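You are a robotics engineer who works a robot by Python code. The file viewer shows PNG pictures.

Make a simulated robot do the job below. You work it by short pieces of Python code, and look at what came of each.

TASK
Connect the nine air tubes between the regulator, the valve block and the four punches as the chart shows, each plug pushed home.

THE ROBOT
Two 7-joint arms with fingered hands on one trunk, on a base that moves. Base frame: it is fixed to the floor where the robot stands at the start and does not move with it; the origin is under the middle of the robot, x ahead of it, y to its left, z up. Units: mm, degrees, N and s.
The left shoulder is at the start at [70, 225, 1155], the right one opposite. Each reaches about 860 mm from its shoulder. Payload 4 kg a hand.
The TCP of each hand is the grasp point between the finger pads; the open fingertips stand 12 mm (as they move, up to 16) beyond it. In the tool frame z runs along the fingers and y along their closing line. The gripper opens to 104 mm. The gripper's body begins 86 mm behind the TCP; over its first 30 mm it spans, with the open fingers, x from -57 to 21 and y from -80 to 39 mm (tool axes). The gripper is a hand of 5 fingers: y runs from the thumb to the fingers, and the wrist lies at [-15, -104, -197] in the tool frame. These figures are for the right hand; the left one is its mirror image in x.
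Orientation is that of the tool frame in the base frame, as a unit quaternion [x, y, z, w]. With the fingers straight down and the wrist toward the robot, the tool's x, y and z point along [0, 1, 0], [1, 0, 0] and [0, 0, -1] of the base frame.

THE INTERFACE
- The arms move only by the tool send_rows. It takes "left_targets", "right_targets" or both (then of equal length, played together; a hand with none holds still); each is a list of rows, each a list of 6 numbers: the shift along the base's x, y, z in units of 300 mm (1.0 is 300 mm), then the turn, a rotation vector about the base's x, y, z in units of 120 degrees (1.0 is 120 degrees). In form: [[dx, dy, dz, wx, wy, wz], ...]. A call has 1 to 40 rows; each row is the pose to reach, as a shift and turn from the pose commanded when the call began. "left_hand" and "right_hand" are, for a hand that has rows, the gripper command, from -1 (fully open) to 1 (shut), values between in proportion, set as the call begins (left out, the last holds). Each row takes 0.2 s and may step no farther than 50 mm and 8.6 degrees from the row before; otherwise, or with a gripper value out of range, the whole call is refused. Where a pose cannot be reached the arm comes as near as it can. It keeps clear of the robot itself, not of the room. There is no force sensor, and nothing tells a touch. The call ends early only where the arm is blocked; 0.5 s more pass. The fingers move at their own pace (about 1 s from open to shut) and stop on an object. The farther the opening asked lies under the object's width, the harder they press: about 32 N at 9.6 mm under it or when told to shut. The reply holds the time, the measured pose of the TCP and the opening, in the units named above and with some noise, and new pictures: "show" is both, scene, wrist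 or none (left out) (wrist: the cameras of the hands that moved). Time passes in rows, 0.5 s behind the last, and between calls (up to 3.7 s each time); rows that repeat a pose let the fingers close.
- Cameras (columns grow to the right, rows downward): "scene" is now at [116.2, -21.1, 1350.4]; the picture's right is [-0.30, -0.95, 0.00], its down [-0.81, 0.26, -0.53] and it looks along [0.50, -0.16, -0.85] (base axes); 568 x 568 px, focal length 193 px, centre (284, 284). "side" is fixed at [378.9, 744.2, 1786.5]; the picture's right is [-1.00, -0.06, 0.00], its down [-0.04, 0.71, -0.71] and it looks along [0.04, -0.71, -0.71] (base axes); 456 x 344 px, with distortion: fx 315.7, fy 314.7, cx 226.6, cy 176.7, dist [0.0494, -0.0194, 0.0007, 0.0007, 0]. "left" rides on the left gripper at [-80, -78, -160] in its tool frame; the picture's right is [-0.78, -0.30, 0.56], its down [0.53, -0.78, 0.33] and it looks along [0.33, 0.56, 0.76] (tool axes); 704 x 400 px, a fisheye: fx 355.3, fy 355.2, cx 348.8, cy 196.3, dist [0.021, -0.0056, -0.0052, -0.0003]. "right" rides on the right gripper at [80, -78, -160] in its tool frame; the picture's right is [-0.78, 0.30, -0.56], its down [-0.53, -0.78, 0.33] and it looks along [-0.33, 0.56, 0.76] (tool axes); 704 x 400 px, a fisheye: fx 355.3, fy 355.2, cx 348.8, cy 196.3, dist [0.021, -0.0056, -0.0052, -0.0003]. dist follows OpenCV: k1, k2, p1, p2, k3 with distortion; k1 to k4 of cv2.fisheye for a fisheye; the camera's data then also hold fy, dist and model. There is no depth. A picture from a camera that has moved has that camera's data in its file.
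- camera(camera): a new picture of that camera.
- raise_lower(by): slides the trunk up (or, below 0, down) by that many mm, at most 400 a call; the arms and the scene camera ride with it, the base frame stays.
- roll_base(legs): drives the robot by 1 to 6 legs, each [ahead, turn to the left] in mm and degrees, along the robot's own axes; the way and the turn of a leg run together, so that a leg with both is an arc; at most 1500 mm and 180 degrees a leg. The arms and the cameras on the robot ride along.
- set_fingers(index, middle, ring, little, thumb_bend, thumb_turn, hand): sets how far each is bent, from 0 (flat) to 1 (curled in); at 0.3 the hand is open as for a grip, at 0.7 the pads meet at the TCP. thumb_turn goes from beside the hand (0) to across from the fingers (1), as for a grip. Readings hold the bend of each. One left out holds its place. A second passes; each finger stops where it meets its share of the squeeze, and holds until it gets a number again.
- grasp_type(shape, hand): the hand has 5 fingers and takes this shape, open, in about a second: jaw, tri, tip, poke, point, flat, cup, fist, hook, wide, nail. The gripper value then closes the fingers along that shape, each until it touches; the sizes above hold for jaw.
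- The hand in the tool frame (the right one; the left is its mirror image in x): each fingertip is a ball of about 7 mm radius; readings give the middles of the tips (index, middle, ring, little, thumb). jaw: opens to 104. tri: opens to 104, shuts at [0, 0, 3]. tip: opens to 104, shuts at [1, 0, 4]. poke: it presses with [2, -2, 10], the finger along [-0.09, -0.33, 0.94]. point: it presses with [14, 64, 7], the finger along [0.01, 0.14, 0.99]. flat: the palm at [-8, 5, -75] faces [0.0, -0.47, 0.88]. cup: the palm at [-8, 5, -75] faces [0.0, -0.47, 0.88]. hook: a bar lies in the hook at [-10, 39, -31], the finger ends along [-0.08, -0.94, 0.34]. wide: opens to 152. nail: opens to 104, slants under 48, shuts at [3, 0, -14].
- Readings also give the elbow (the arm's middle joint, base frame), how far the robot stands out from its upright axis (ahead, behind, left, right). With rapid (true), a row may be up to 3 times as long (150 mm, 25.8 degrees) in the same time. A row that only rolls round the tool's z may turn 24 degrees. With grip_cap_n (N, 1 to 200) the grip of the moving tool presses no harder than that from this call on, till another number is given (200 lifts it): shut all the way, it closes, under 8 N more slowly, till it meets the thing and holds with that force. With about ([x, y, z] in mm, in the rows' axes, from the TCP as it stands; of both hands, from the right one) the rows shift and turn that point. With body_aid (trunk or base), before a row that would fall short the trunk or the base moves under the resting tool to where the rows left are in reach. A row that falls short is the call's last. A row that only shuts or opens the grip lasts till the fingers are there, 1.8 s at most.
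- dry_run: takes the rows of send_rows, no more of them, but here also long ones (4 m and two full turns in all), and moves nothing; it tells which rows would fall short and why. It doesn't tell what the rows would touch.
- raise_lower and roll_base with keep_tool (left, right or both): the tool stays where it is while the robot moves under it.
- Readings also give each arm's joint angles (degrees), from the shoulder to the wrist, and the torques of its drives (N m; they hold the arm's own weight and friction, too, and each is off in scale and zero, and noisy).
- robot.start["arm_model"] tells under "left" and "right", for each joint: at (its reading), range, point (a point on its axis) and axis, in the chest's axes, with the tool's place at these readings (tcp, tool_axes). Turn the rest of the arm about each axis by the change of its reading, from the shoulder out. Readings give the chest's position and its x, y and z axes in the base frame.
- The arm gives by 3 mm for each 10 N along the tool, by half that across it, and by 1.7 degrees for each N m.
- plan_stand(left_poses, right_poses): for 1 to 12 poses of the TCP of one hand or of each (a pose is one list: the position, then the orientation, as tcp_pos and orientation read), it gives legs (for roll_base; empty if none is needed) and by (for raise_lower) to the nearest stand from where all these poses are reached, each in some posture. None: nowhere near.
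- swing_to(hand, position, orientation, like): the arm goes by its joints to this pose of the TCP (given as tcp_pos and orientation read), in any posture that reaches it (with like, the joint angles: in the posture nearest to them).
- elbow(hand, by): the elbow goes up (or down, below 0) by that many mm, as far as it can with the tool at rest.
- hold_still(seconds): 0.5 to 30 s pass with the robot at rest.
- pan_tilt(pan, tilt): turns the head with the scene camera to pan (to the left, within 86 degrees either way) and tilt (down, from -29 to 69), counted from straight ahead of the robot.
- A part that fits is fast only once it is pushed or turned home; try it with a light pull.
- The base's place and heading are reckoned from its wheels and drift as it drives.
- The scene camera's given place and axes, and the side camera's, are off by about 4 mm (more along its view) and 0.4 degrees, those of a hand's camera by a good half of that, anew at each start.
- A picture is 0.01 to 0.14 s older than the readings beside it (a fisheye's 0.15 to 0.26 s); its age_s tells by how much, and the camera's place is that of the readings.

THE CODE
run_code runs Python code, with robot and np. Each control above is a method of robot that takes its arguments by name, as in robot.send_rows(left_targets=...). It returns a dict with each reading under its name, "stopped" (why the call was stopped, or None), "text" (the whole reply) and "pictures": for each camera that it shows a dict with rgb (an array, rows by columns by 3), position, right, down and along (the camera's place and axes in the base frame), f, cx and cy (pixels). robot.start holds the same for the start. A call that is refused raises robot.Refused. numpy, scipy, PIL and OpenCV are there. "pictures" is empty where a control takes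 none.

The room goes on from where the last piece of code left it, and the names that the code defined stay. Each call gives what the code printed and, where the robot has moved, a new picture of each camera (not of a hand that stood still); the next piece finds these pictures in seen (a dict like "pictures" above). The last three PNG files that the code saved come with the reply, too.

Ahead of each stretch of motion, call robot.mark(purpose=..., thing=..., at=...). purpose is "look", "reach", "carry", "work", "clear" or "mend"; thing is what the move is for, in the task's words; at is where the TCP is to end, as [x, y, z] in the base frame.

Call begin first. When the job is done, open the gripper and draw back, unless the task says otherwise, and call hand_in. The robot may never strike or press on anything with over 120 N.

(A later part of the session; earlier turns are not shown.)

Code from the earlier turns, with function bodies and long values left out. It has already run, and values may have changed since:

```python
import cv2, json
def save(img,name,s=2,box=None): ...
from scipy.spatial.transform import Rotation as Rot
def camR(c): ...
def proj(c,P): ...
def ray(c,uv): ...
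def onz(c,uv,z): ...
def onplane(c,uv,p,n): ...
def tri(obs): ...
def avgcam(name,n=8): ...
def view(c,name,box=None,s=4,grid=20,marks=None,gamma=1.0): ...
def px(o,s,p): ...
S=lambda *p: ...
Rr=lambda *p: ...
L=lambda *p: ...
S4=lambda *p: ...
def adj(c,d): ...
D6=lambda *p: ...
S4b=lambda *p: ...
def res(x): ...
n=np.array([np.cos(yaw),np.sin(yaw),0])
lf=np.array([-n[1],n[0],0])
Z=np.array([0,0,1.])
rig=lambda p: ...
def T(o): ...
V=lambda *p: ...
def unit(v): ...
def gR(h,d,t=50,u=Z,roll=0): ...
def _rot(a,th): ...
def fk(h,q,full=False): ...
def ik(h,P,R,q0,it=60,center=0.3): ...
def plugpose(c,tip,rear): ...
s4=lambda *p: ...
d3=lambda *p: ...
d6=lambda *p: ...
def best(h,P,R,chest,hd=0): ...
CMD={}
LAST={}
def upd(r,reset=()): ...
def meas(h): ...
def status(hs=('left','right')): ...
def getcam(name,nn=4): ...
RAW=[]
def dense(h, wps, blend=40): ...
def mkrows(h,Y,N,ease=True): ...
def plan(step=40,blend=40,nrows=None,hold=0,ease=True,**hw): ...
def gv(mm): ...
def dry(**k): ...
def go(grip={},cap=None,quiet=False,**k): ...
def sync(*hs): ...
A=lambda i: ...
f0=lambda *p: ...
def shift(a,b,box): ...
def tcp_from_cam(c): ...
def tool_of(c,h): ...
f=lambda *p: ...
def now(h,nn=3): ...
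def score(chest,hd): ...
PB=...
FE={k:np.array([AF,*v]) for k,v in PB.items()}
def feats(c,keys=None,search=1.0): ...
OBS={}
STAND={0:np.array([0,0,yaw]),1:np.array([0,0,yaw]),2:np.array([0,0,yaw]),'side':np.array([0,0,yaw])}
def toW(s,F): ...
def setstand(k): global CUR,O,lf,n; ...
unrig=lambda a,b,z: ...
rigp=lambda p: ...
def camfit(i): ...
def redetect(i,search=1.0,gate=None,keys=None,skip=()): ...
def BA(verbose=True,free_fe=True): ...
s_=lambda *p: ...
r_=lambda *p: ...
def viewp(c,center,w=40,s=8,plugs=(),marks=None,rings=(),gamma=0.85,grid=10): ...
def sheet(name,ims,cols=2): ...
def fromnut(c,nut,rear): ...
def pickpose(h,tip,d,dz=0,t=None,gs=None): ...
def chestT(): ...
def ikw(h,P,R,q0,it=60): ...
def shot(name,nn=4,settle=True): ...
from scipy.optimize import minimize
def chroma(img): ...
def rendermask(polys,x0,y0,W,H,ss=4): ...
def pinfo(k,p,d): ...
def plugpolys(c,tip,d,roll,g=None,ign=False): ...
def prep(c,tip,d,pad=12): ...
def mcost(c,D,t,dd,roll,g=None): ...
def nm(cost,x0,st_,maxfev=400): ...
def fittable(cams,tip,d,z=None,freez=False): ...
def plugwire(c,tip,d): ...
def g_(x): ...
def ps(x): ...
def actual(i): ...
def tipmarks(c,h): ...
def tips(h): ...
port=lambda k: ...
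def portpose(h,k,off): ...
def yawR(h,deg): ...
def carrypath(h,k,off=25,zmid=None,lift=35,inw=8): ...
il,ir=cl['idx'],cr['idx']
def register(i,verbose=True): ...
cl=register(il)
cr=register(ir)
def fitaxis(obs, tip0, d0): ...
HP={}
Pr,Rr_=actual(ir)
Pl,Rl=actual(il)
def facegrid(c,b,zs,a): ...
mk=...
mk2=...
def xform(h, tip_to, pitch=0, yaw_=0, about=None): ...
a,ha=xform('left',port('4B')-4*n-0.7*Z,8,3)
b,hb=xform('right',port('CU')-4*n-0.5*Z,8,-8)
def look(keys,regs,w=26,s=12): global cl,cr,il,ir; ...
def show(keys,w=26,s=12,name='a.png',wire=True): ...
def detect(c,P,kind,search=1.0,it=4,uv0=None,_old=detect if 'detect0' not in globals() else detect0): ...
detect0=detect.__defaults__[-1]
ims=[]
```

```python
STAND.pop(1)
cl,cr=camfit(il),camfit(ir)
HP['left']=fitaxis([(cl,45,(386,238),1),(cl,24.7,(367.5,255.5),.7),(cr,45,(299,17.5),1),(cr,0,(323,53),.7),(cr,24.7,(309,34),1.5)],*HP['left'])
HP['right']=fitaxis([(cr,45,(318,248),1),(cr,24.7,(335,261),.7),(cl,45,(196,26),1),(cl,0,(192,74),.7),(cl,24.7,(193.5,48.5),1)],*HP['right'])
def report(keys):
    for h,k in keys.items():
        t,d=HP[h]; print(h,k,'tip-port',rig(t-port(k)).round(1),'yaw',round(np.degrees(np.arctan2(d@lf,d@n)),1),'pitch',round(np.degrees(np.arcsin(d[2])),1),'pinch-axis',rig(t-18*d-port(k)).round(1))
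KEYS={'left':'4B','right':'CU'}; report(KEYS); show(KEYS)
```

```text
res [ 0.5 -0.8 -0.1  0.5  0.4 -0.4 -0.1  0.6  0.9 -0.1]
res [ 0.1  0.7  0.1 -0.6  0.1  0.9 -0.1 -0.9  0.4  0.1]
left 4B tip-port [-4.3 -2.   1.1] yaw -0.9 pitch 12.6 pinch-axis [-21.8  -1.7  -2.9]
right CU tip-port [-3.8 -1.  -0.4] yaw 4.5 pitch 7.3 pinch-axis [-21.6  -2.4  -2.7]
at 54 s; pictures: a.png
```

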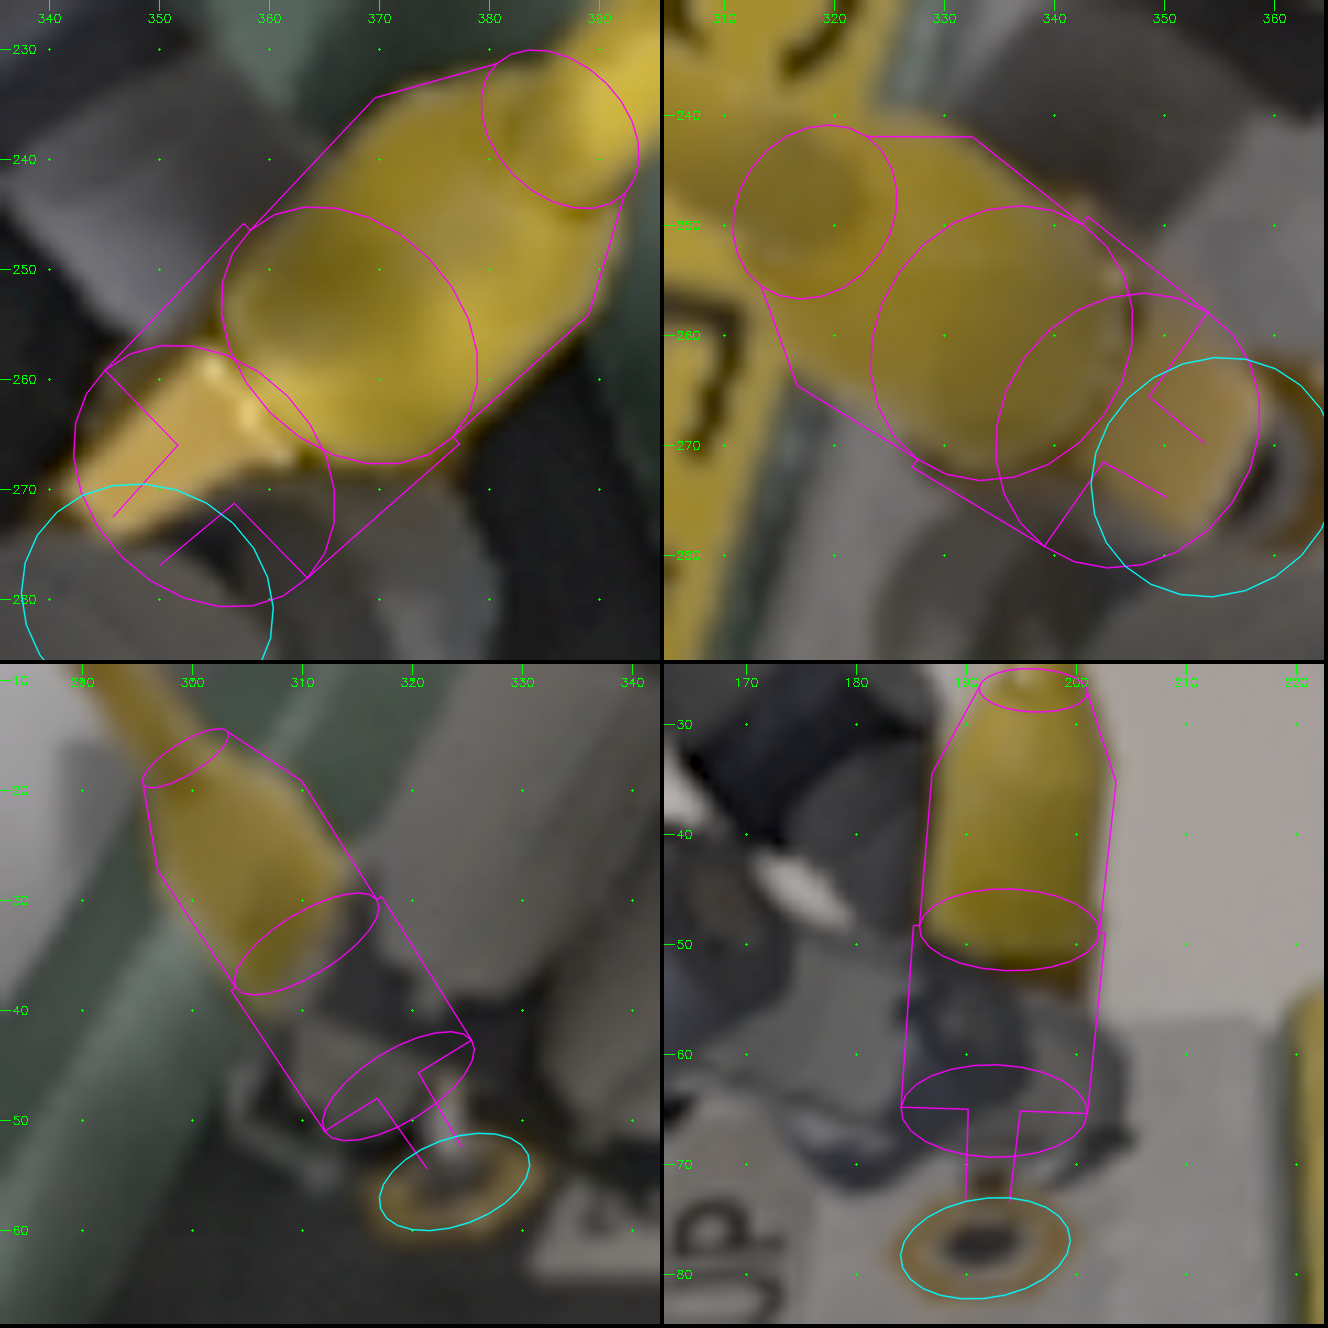

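```python
def inspath(h,k,depth=8.5,enter=2.5):
    t,d=HP[h]; P,R=CMD[h]; g=t-18*d; p=port(k)
    g1=p-2.0*n-18*d; g2=p+enter*n-18*d; g3=p+(min(depth,6.5)-18)*n; g4=p+(depth-18)*n
    return [(P+x-g,R) for x in (g1,g2,g3,g4)]
def rowsgo(paths,reps=1,**k):
    # explicit rows, one for each waypoint
    a={}
    for h,w in paths.items():
        P0,R0=CMD[h]; a[h+'_targets']=[np.r_[(P-P0)/300,np.degrees(Rot.from_matrix(R@R0.T).as_rotvec())/120].tolist() for P,R in w]
    r=upd(robot.send_rows(**a,**k))
    for h,w in paths.items(): CMD[h]=meas(h) if r.get('stopped') else w[-1]
    if r.get('stopped'): print(r['text'])
    status(list(paths)); return r
def subdiv(w,ms):
    out=[w[0]]
    for (a,R0),(b,R1),m in zip(w[:-1],w[1:],ms):
        rv=Rot.from_matrix(R1@R0.T).as_rotvec(); out+=[(a+(b-a)*j/m,Rot.from_rotvec(rv*j/m).as_matrix()@R0) for j in range(1,m+1)]
    return out
print(LAST['left_joint torques'],LAST['right_joint torques'])
rowsgo({h:subdiv(inspath(h,k),(3,3,1)) for h,k in KEYS.items()})
print(LAST['left_joint torques'],LAST['right_joint torques'])
for h,k in KEYS.items(): HP[h]=(port(k)+8.5*n,n)
look(KEYS,(['3A','3B','RD'],['RD','RU']))
print(LAST['left_fingertips'][::4],LAST['right_fingertips'][::4])
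```

```text
[16.14, 0.29, 7.9, 2.55, -0.39, 0.36, 0.23] [16.47, -2.34, 7.21, -1.91, 0.17, -0.09, -0.05]
left tcp [ 473.7 -210.5  901.1] gap 9.3 q [ 72.  15. -98.  74.  36. -28.  -6.] el [ 281.  192. 1152.] err(rig) [-4.5 -1.5 -1.5] rot [-0.1  0.6 -0.1]
right tcp [ 440.8 -408.4  984.8] gap 10.1 q [ 107.   43. -140.   81.    9.   16.   35.] el [  38. -500. 1313.] err(rig) [-5.1 -0.7 -1.2] rot [ 0.1  0.1 -0.5]
t 56.3 base [-155.4, 2.7, -14.4] chest [-157.7, 0.7, 1253.2]
[21.05, 2.16, 9.49, -1.05, -1.28, 0.21, -0.17] [20.08, -3.16, 9.32, -3.88, 0.36, -0.63, -0.25]
37 left [ 0.54  0.05  0.43  0.02 -0.19 -0.09] {'3B': [-0.0, 0.0], 'RD': [0.1, -0.0]}
38 right [-0.16  0.08  0.03  0.02  0.02  0.03] {'RD': [0.0, -0.1], 'RU': [-0.0, 0.1]}
[[-0.7, 10.3, 3.7], [-2.2, -10.7, 1.1]] [[1.9, 10.9, 3.7], [-4.7, -13.6, 2.8]]
at 57 s; pictures: scene, right, left, side, a.png
```

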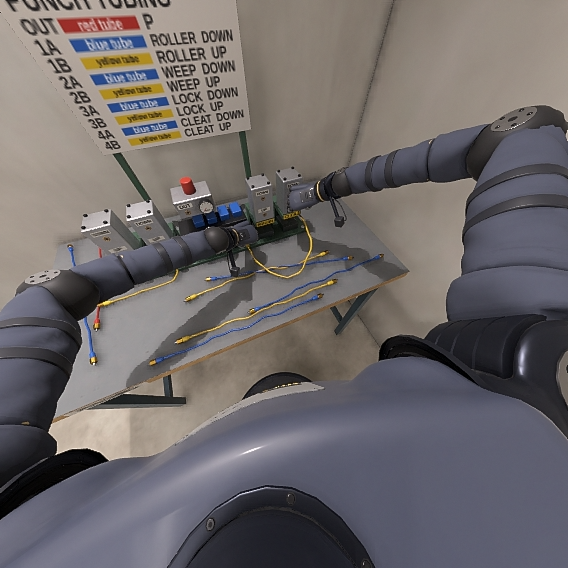

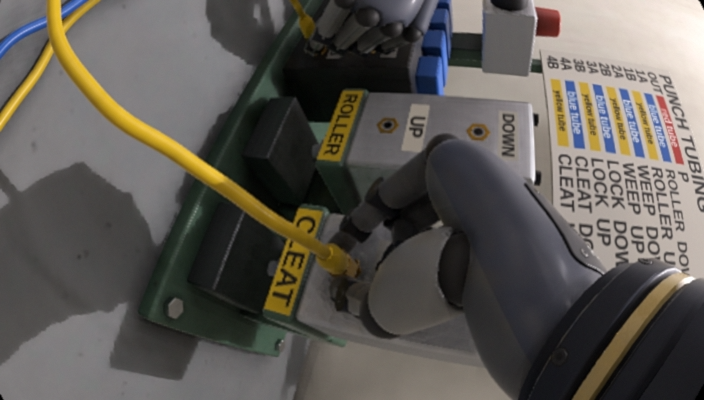

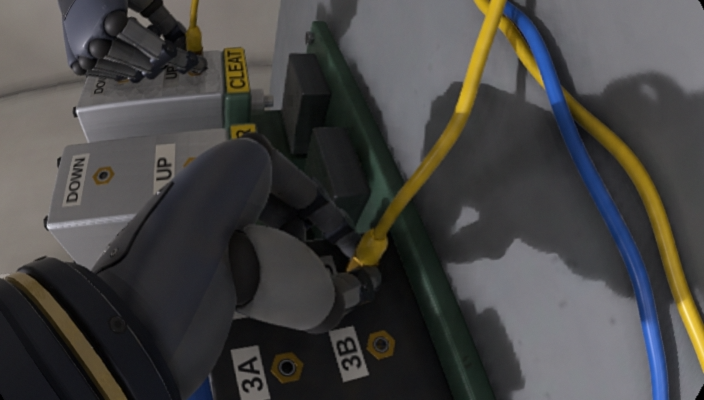

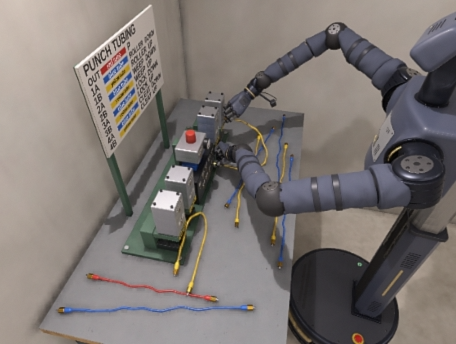

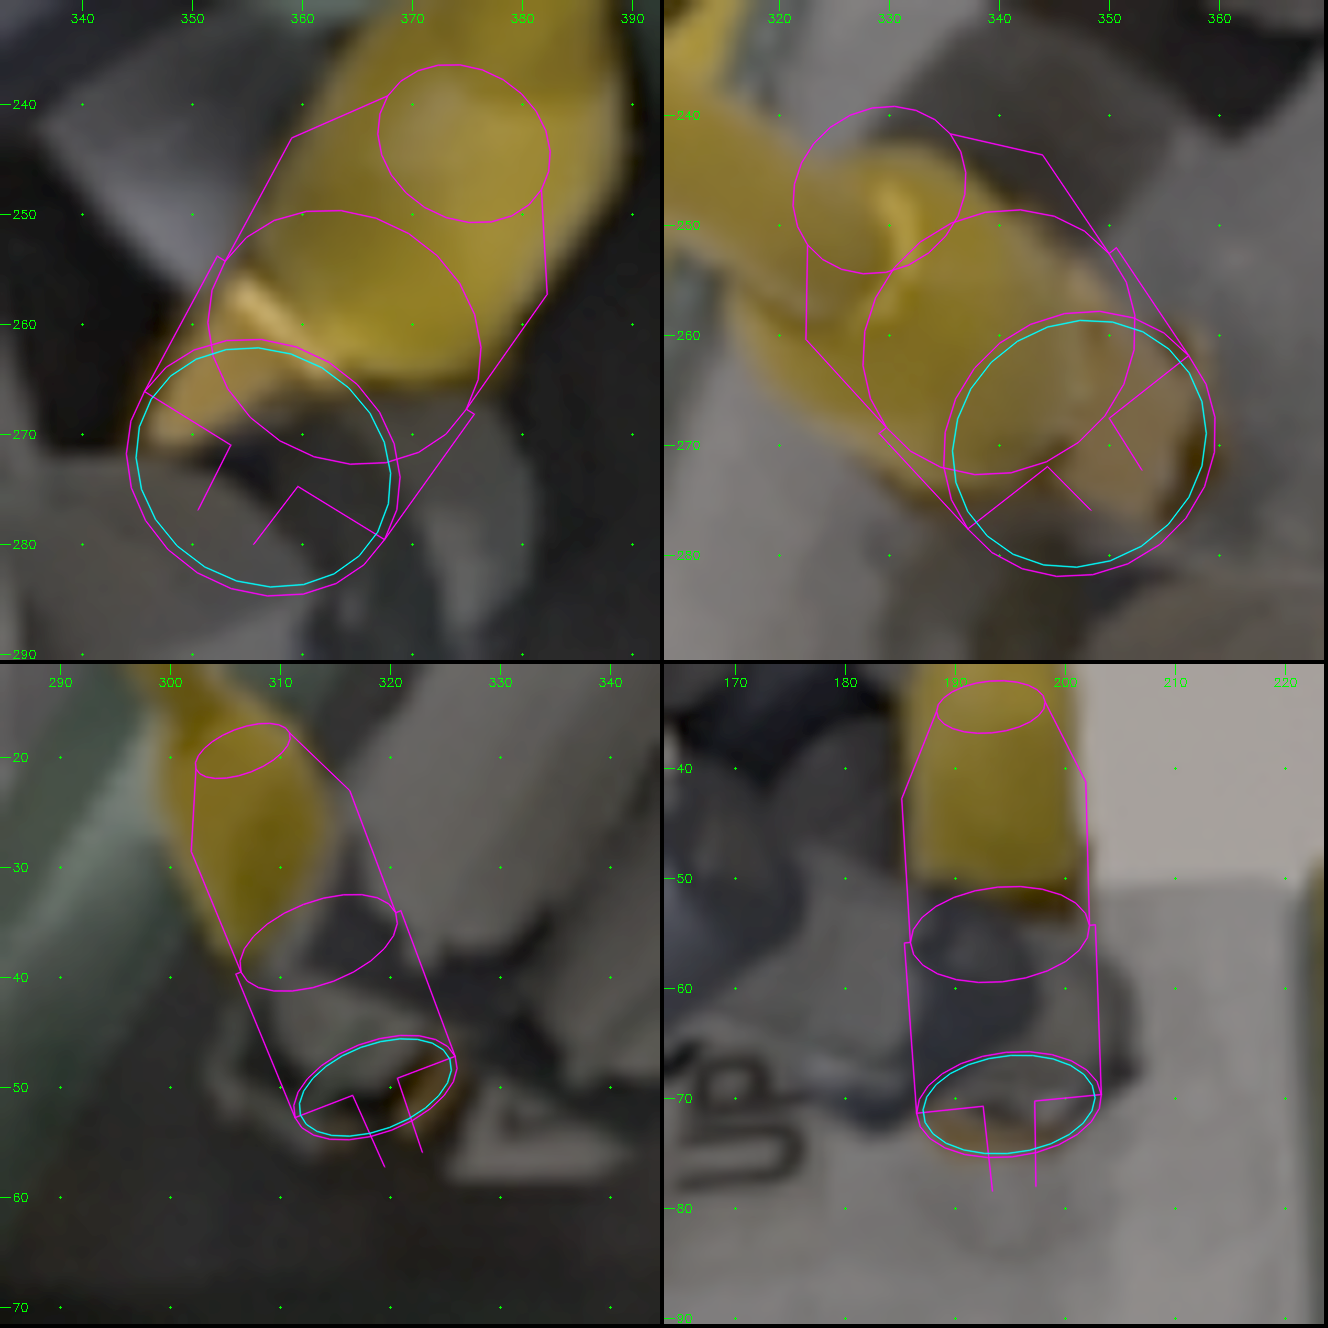

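```python
sheet('a.png',[viewp(cl,(368,252),32,10,gamma=.6),viewp(cr,(338,260),32,10,gamma=.6),viewp(cr,(312,35),32,10,gamma=.5),viewp(cl,(195,52),32,10,gamma=.6)])
```

```text
at 57 s; pictures: a.png
```

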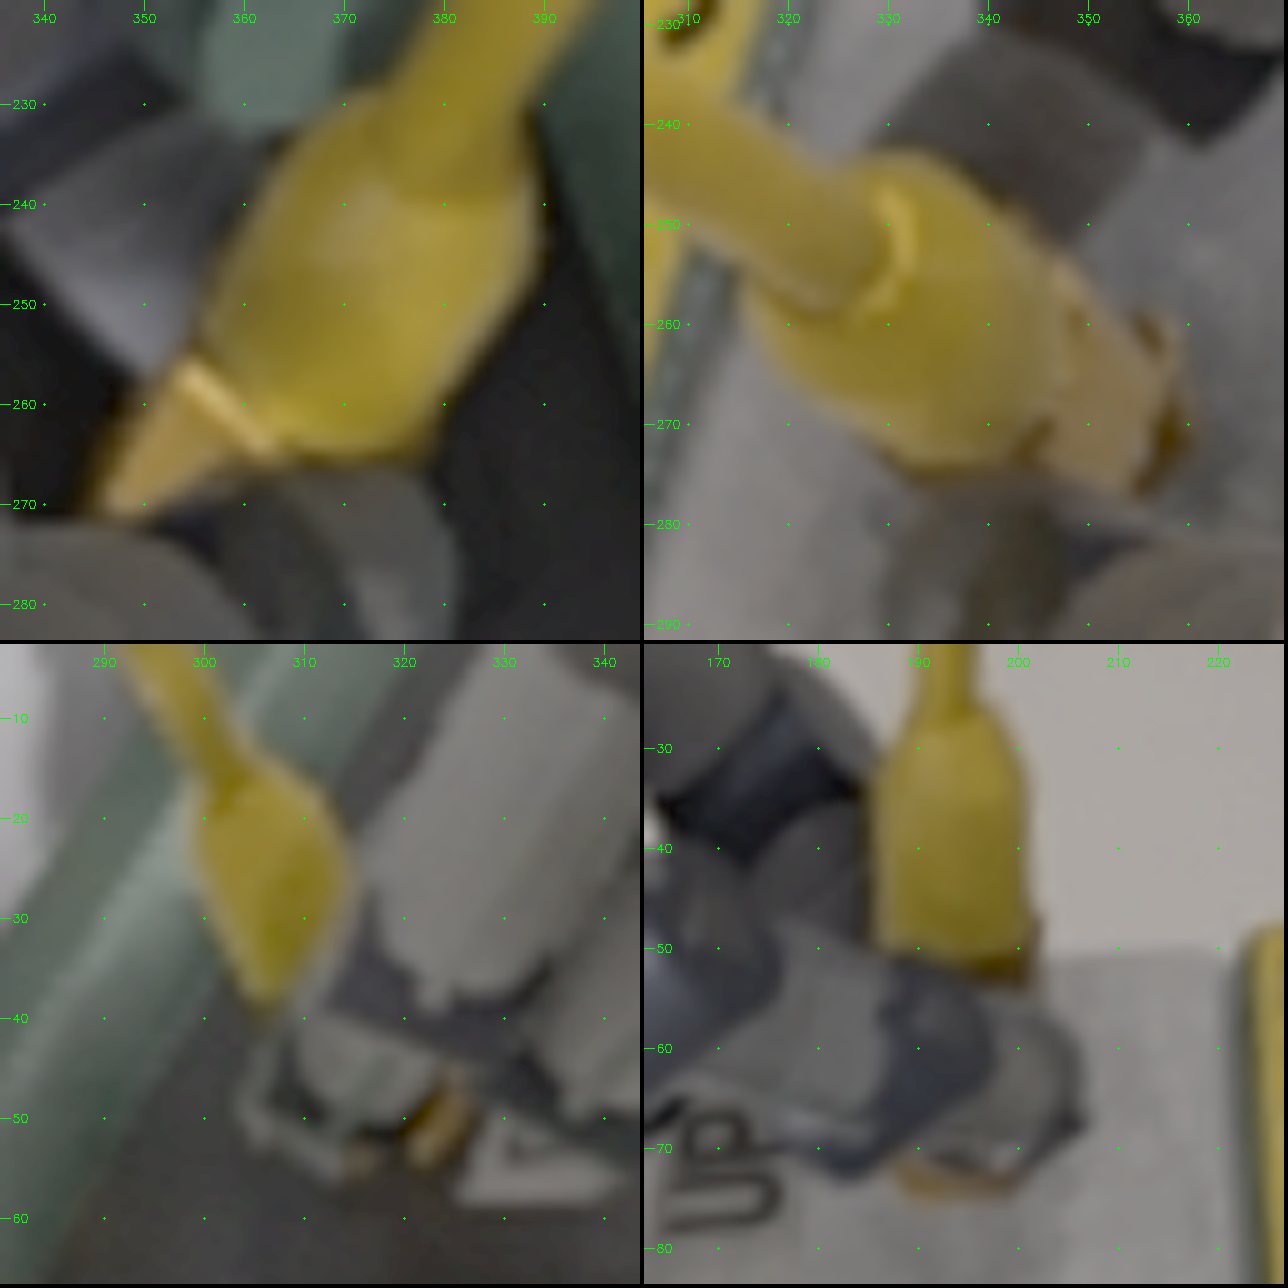

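```python
HP['left']=fitaxis([(cl,45,(380,233.5),1),(cl,24.7,(367.5,253.5),.7),(cr,45,(302,15.5),1),(cr,24.7,(310,31.5),1.5)],*HP['left'])
HP['right']=fitaxis([(cr,45,(325,252),1),(cr,24.7,(334.5,262.5),.7),(cl,45,(193,26.5),1),(cl,24.7,(194,47.5),1)],*HP['right'])
report(KEYS); show(KEYS)
for h,c in (('left',cl),('right',cr)):
    P,R=actual(c['idx']); print(h,[rig(P+R@np.array(LAST[h+'_fingertips'][j])-port(KEYS[h])).round(1) for j in (0,4)])
```

```text
res [ 0.  -0.1  0.   0.1  0.  -0.3  0.1  0.6]
res [-0.4 -0.1  0.2  0.1 -0.6 -0.2  0.5  0.3]
left 4B tip-port [ 2.2 -0.4  0.4] yaw 2.0 pitch 2.4 pinch-axis [-15.8  -1.1  -0.4]
right CU tip-port [ 3.1 -1.5 -2.1] yaw 4.1 pitch -3.7 pinch-axis [-14.8  -2.8  -1. ]
left [array([-12.1, -11.5,  -0.8]), array([-16. ,   9.4,   0.2])]
right [array([-12.3,  11.2,  -4.4]), array([-11.8, -13.7,   0.8])]
at 57 s; pictures: a.png
```

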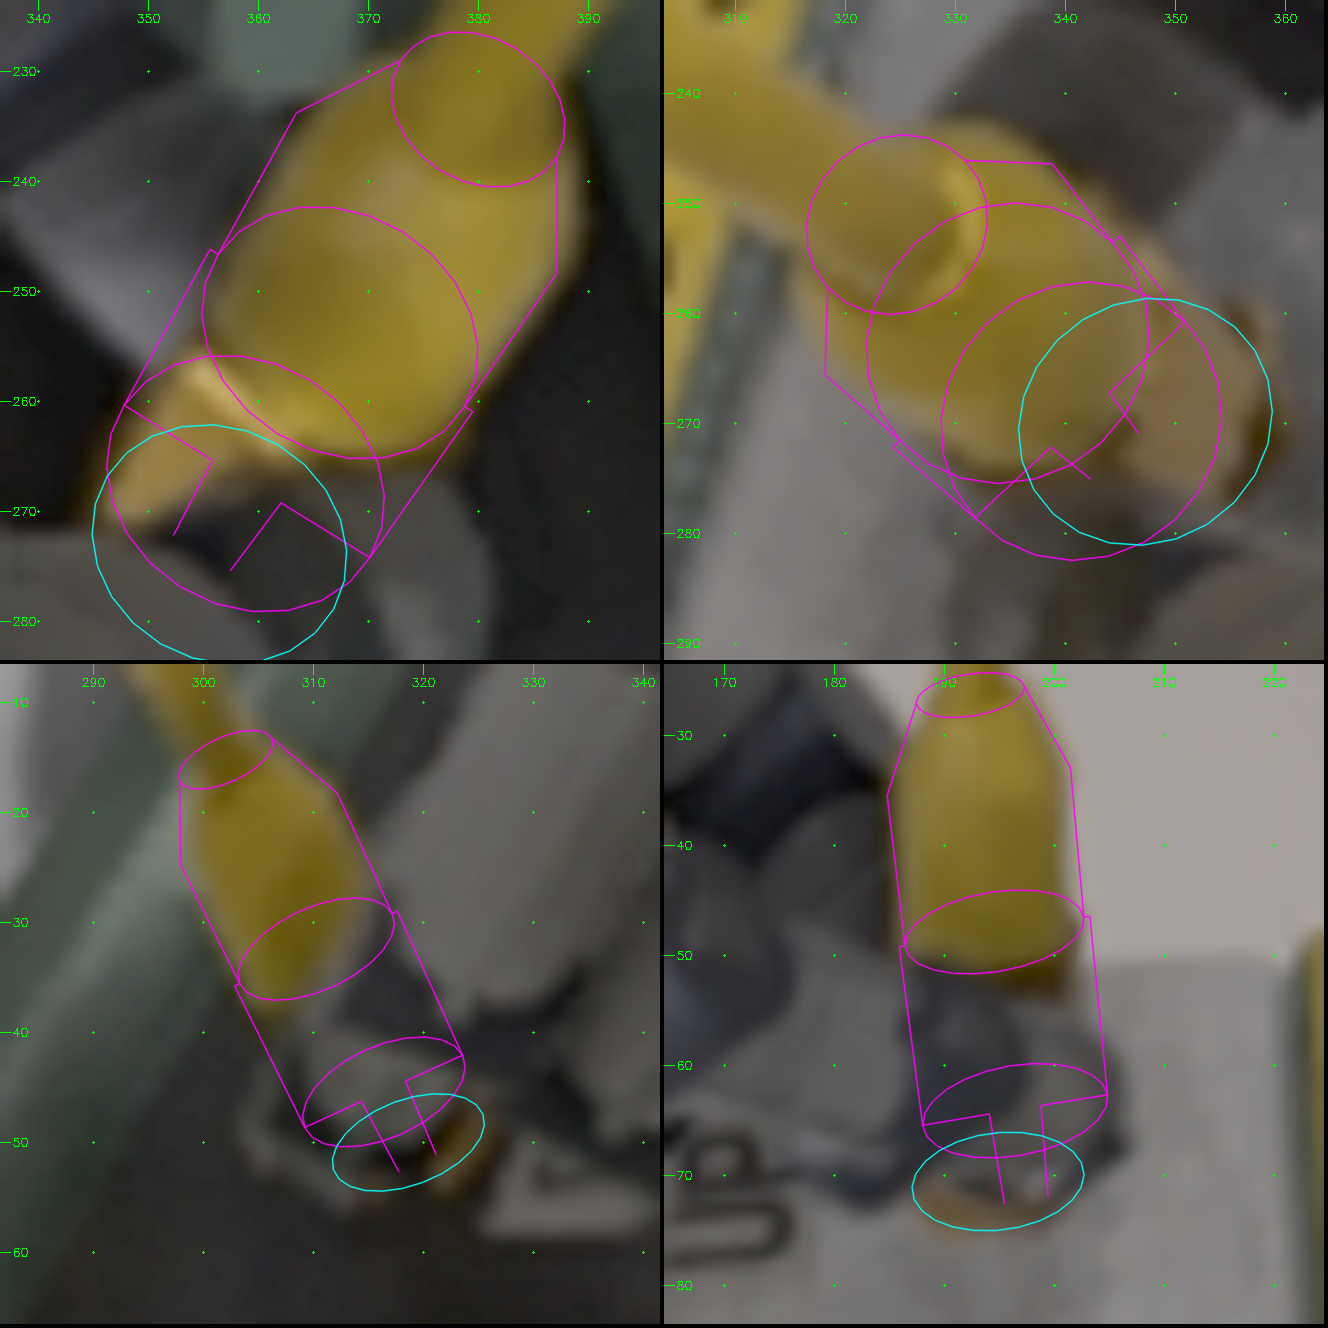

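```python
def shiftw(h,*vs): P,R=CMD[h]; return [(P+v[0]*n+v[1]*lf+v[2]*Z,R) for v in vs]
rowsgo({'left':shiftw('left',(0,0,0),(0,0.3,0),(1.5,.6,0),(3,.6,0),(5,.6,0),(5,.6,0)),'right':shiftw('right',(0,0,0),(0,1,0),(1.5,2,0),(3,2,0),(5,2,0),(5,2,0))},grip_cap_n=28)
print(LAST['left_joint torques'],LAST['right_joint torques'])
for h,k in KEYS.items(): HP[h]=(port(k)+8.5*n,n)
look(KEYS,(['3A','3B','RD'],['RD','RU']))
print(LAST['left_fingertips'][::4],LAST['right_fingertips'][::4])
```

```text
left tcp [ 477.4 -210.7  903.5] gap 9.2 q [ 72.  15. -98.  73.  38. -27.  -6.] el [ 283.  188. 1154.] err(rig) [-5.8 -1.7  0.9] rot [-0.1  0.5 -0. ]
right tcp [ 443.8 -407.8  984.4] gap 9.8 q [ 106.   42. -140.   80.    9.   17.   35.] el [  40. -503. 1310.] err(rig) [-7.2 -1.7 -1.6] rot [ 0.1  0.1 -0.5]
t 58.5 base [-155.4, 2.7, -14.4] chest [-160.2, 2.1, 1253.7]
[17.52, 2.04, 7.9, -0.26, -1.04, -0.06, -0.09] [21.12, -4.53, 10.69, -3.98, 0.4, -1.0, -0.34]
39 left [ 0.87 -0.76  0.53 -0.08 -0.23 -0.11] {'3B': [-0.0, 0.0], 'RD': [0.1, -0.1]}
40 right [-0.43 -0.16  0.49 -0.    0.08  0.05] {'RD': [-0.1, -0.1], 'RU': [0.1, 0.1]}
[[-1.8, 10.2, 4.4], [-0.2, -10.3, 2.3]] [[3.1, 10.5, 4.4], [-6.4, -13.9, 2.1]]
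at 59 s; pictures: scene, left, side, a.png
```

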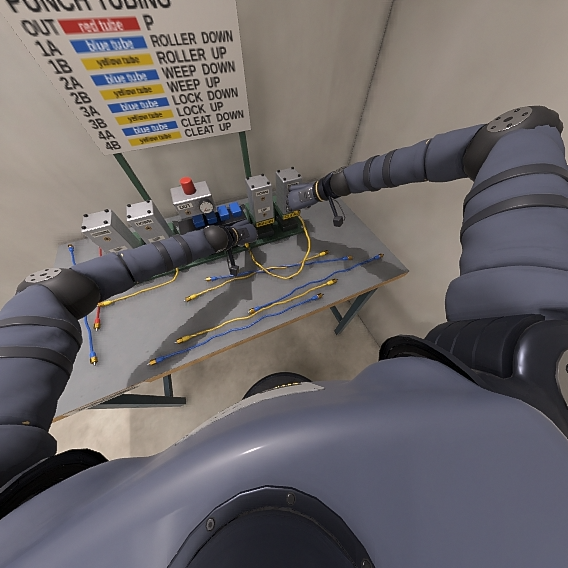

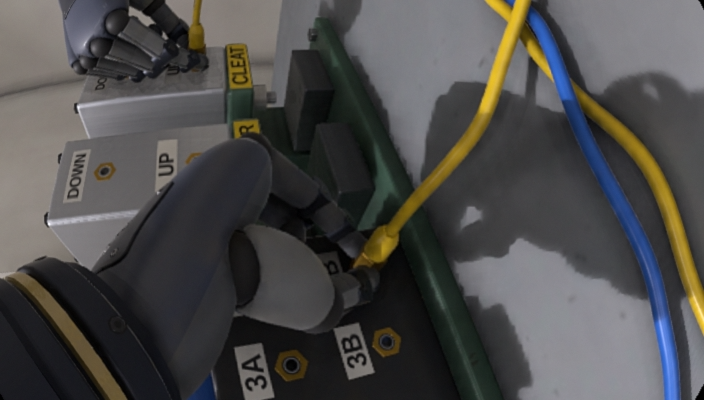

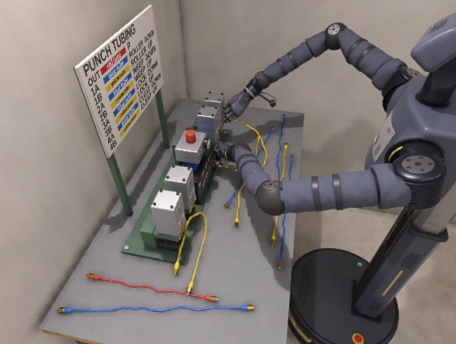

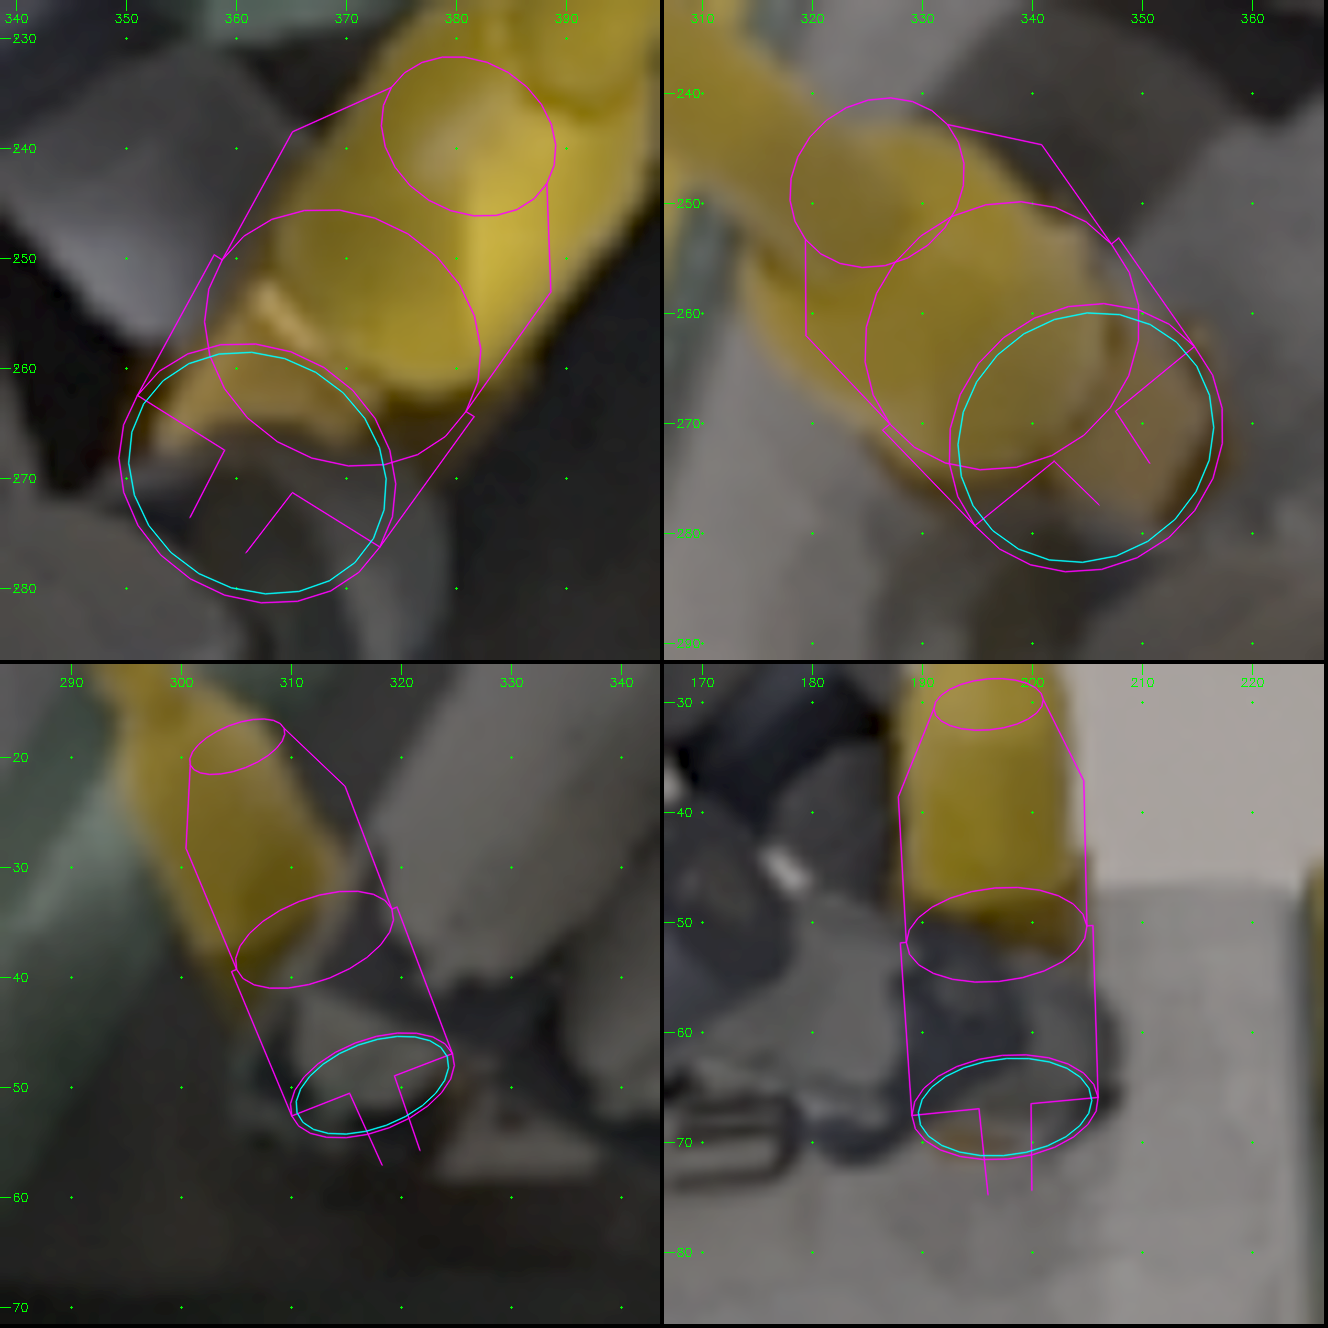

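```python
rowsgo({'left':shiftw('left',(-2,0,0),(-4,0,0),(-6,0,0),(-8,0,0),(-10,0,0)),'right':shiftw('right',(-2.5,0,0),(-5,0,0),(-7.5,0,0),(-10,0,0),(-11.5,0,0))},grip_cap_n=18)
print(LAST['left_joint torques'],LAST['right_joint torques'])
for h,k in KEYS.items(): HP[h]=(port(k)+2*n,n)
look(KEYS,(['3A','3B','RD'],['RD','RU']))
print(LAST['left_fingertips'][::4],LAST['right_fingertips'][::4])
```

```text
left tcp [ 474.9 -209.5  905. ] gap 8.3 q [ 72.  16. -97.  75.  36. -29.  -5.] el [ 282.  192. 1151.] err(rig) [ 1.5 -0.9  2.4] rot [-0.2  0.3  0.1]
right tcp [ 440.4 -406.7  985.6] gap 8.4 q [ 107.   43. -140.   82.    9.   15.   35.] el [  34. -505. 1314.] err(rig) [ 0.8 -1.1 -0.4] rot [-0.1 -0.1 -0.7]
t 60.0 base [-155.2, 2.7, -14.4] chest [-155.1, 0.6, 1254.1]
[13.53, 0.96, 6.66, 2.38, 0.11, -0.08, 0.16] [16.73, -3.47, 7.54, -0.53, 0.32, 1.03, 0.13]
41 left [ 0.37 -0.62 -0.16 -0.07 -0.06 -0.16] {'3B': [0.0, 0.0], 'RD': [0.0, -0.1]}
42 right [-0.02 -0.27  0.13 -0.02 -0.    0.05] {'RD': [-0.1, -0.1], 'RU': [0.1, 0.1]}
[[-0.6, 11.1, 3.8], [0.1, -9.7, 2.0]] [[1.0, 10.5, 4.3], [-7.2, -12.7, 2.0]]
at 60 s; pictures: scene, side, a.png
```

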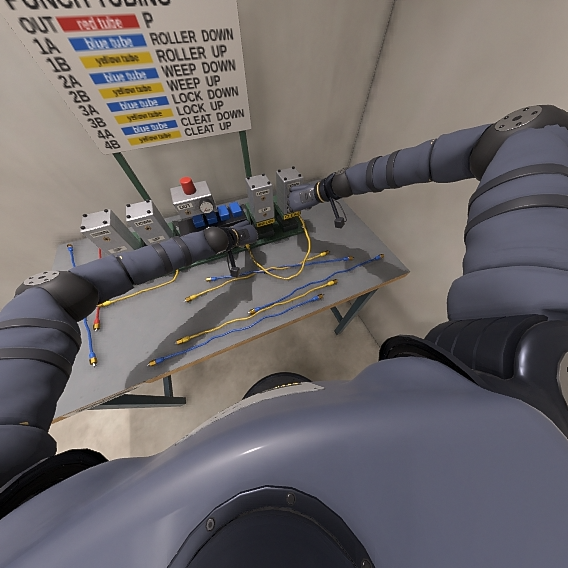

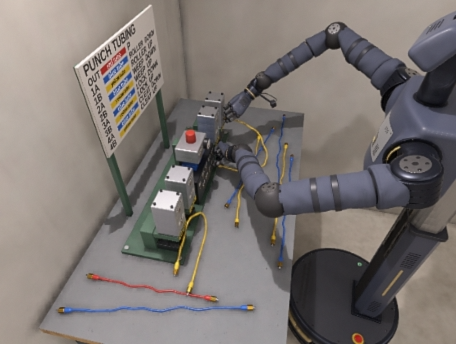

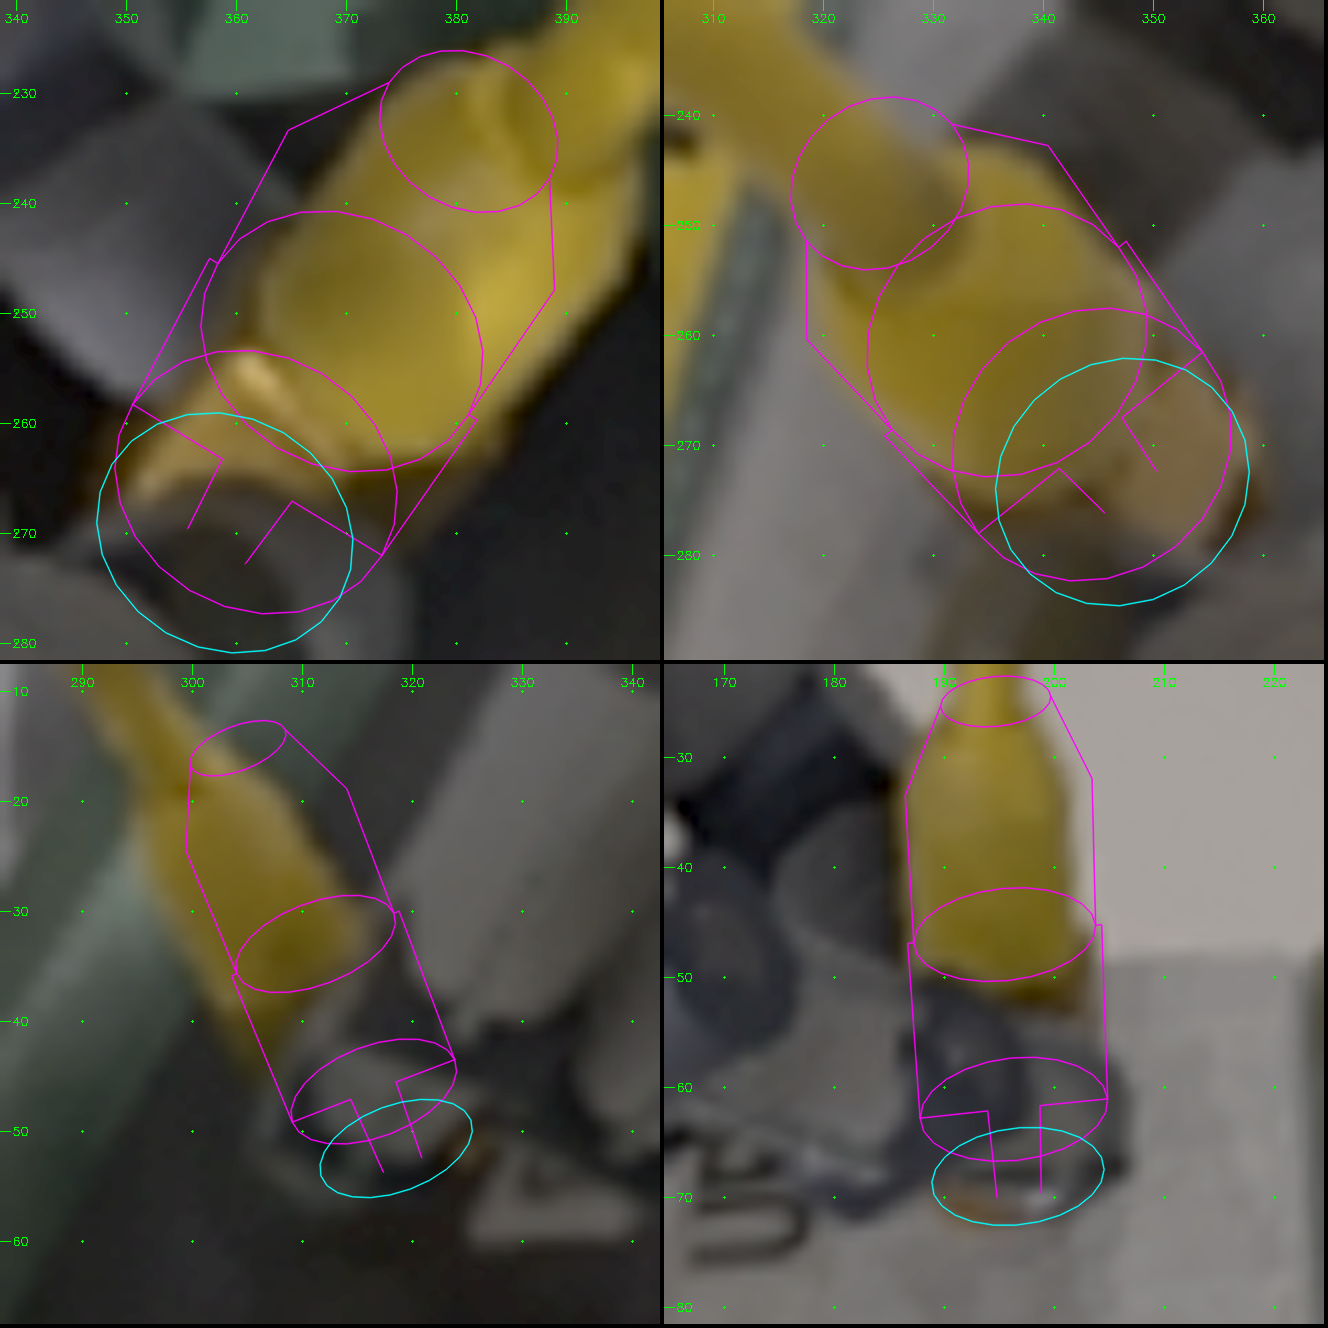

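```python
rowsgo({'left':shiftw('left',(-2,0,-.5),(-4,0,-1),(-5,0,-1)),'right':shiftw('right',(-2,0,0),(-4,0,0),(-5,0,0))})
print(LAST['left_joint torques'],LAST['right_joint torques'])
look(KEYS,(['3A','3B','RD'],['RD','RU']))
print(LAST['left_fingertips'][::4],LAST['right_fingertips'][::4])
```

```text
left tcp [ 471.2 -209.1  904.4] gap 8.3 q [ 71.  16. -97.  76.  34. -29.  -5.] el [ 278.  195. 1148.] err(rig) [ 2.8 -1.1  2.8] rot [-0.4  0.3  0. ]
right tcp [ 432.2 -404.8  986.3] gap 8.7 q [ 108.   44. -140.   84.    8.   15.   35.] el [  28. -506. 1315.] err(rig) [-2.6 -0.5  0.3] rot [-0.1 -0.1 -0.6]
t 61.1 base [-155.4, 2.7, -14.4] chest [-156.3, 1.1, 1254.2]
[12.79, 1.55, 5.2, 2.0, 0.3, -0.12, 0.23] [16.21, -1.82, 7.06, -2.27, 0.2, 0.11, -0.01]
43 left [ 0.44  0.28 -0.47  0.05 -0.05 -0.03] {'3B': [0.0, 0.1], 'RD': [-0.0, -0.0]}
44 right [ 0.51 -1.13 -0.13 -0.15 -0.11  0.06] {'RD': [-0.0, -0.1], 'RU': [0.1, 0.1]}
[[-0.9, 9.4, 2.6], [1.4, -8.3, 1.9]] [[0.4, 11.5, 4.1], [-4.1, -13.4, 3.1]]
at 63 s; pictures: scene, right, left, side, a.png
```

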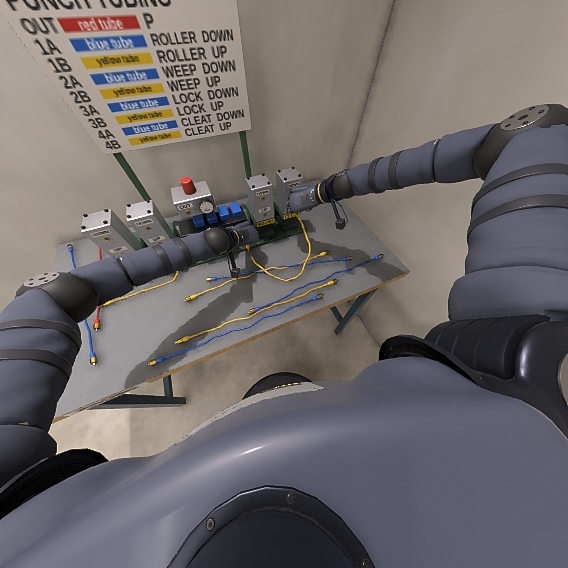

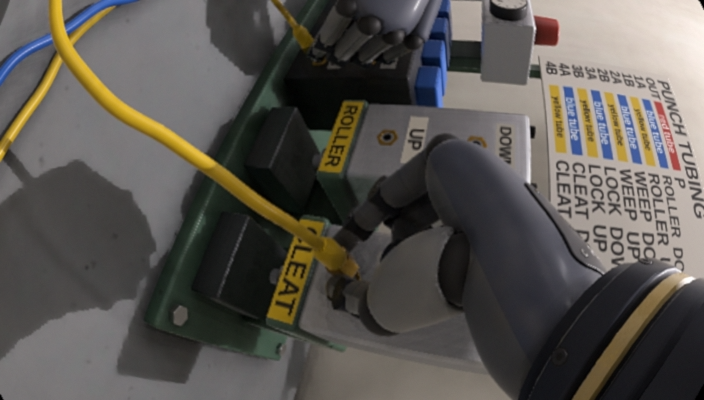

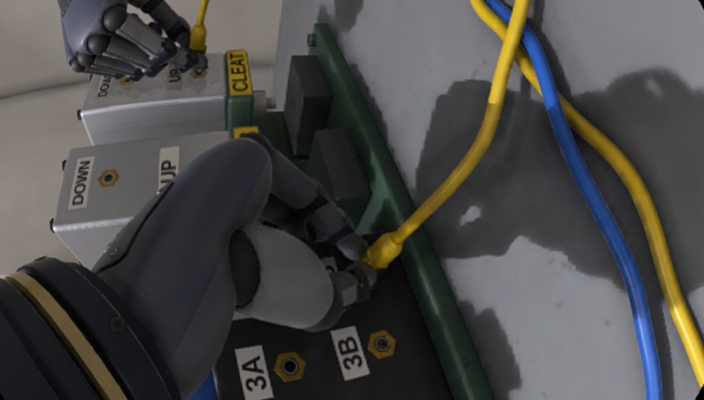

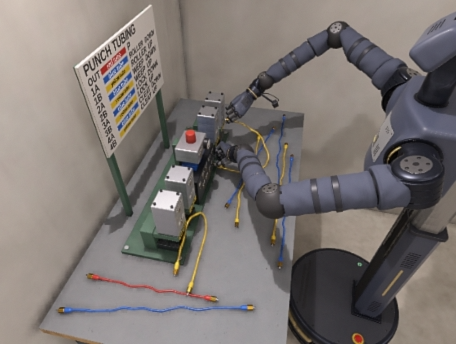

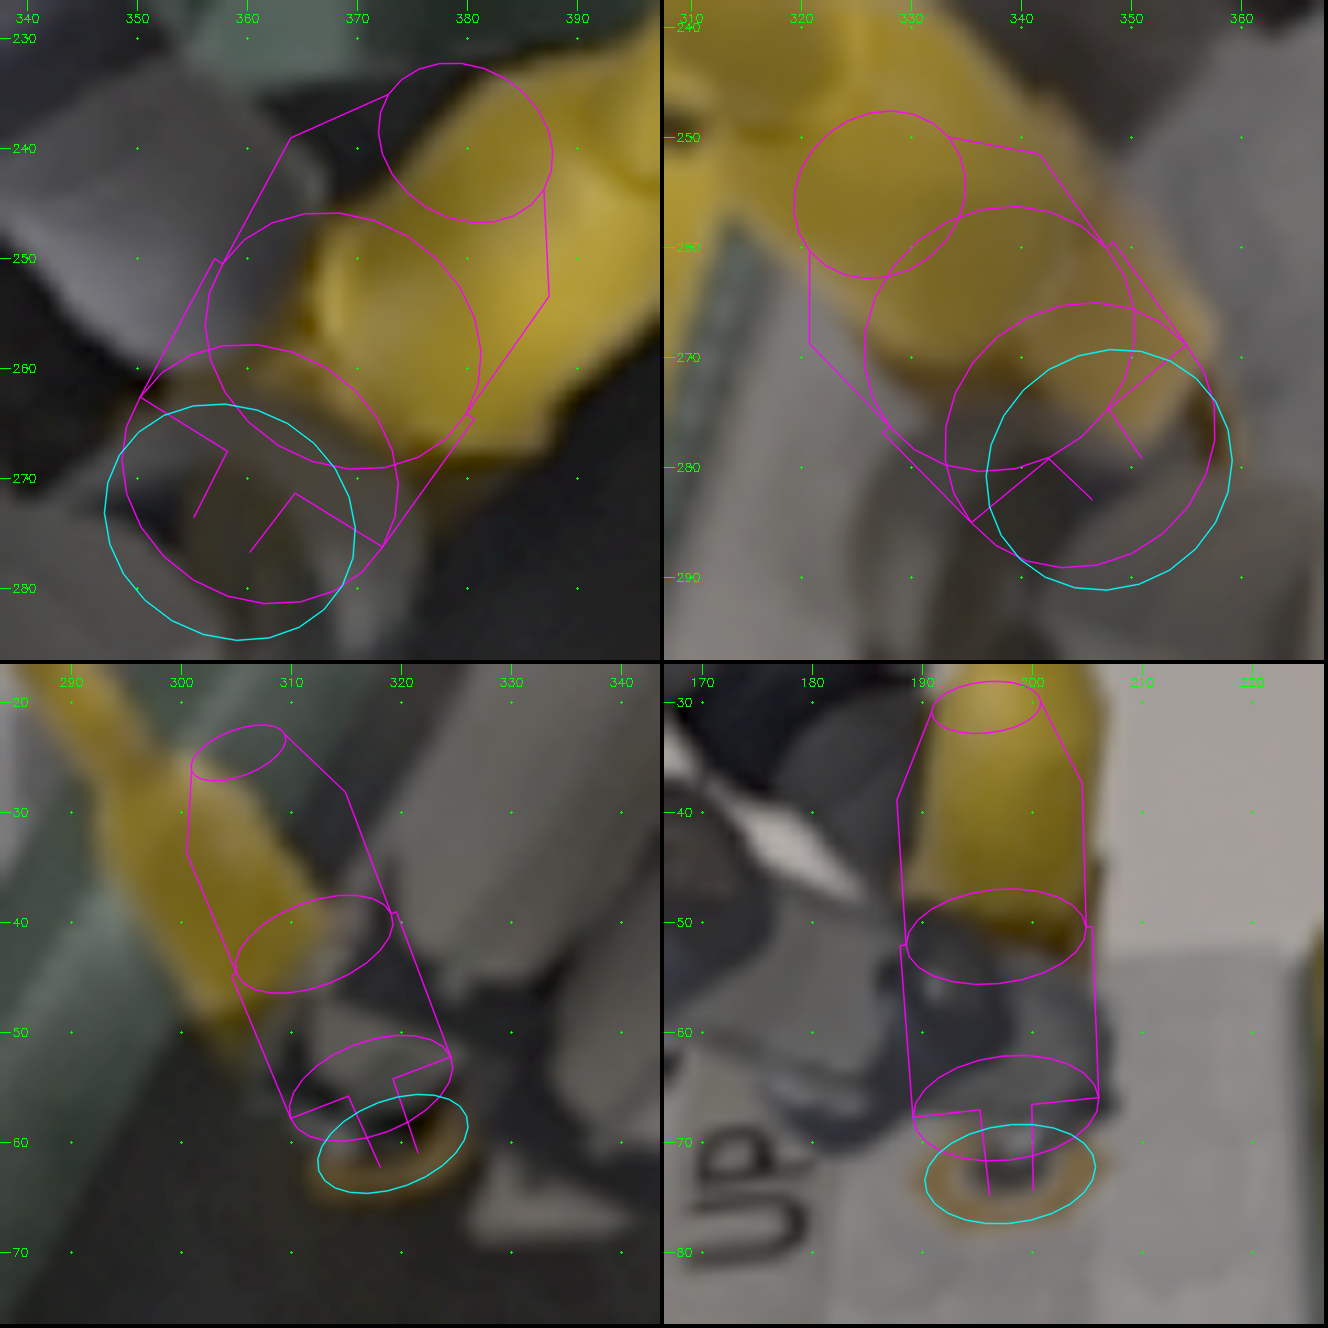

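```python
sheet('a.png',[viewp(cl,(378,255),32,10,gamma=.6),viewp(cr,(335,260),32,10,gamma=.6),viewp(cr,(308,45),32,10,gamma=.5),viewp(cl,(198,52),32,10,gamma=.6)])
```

```text
at 63 s; pictures: a.png
```

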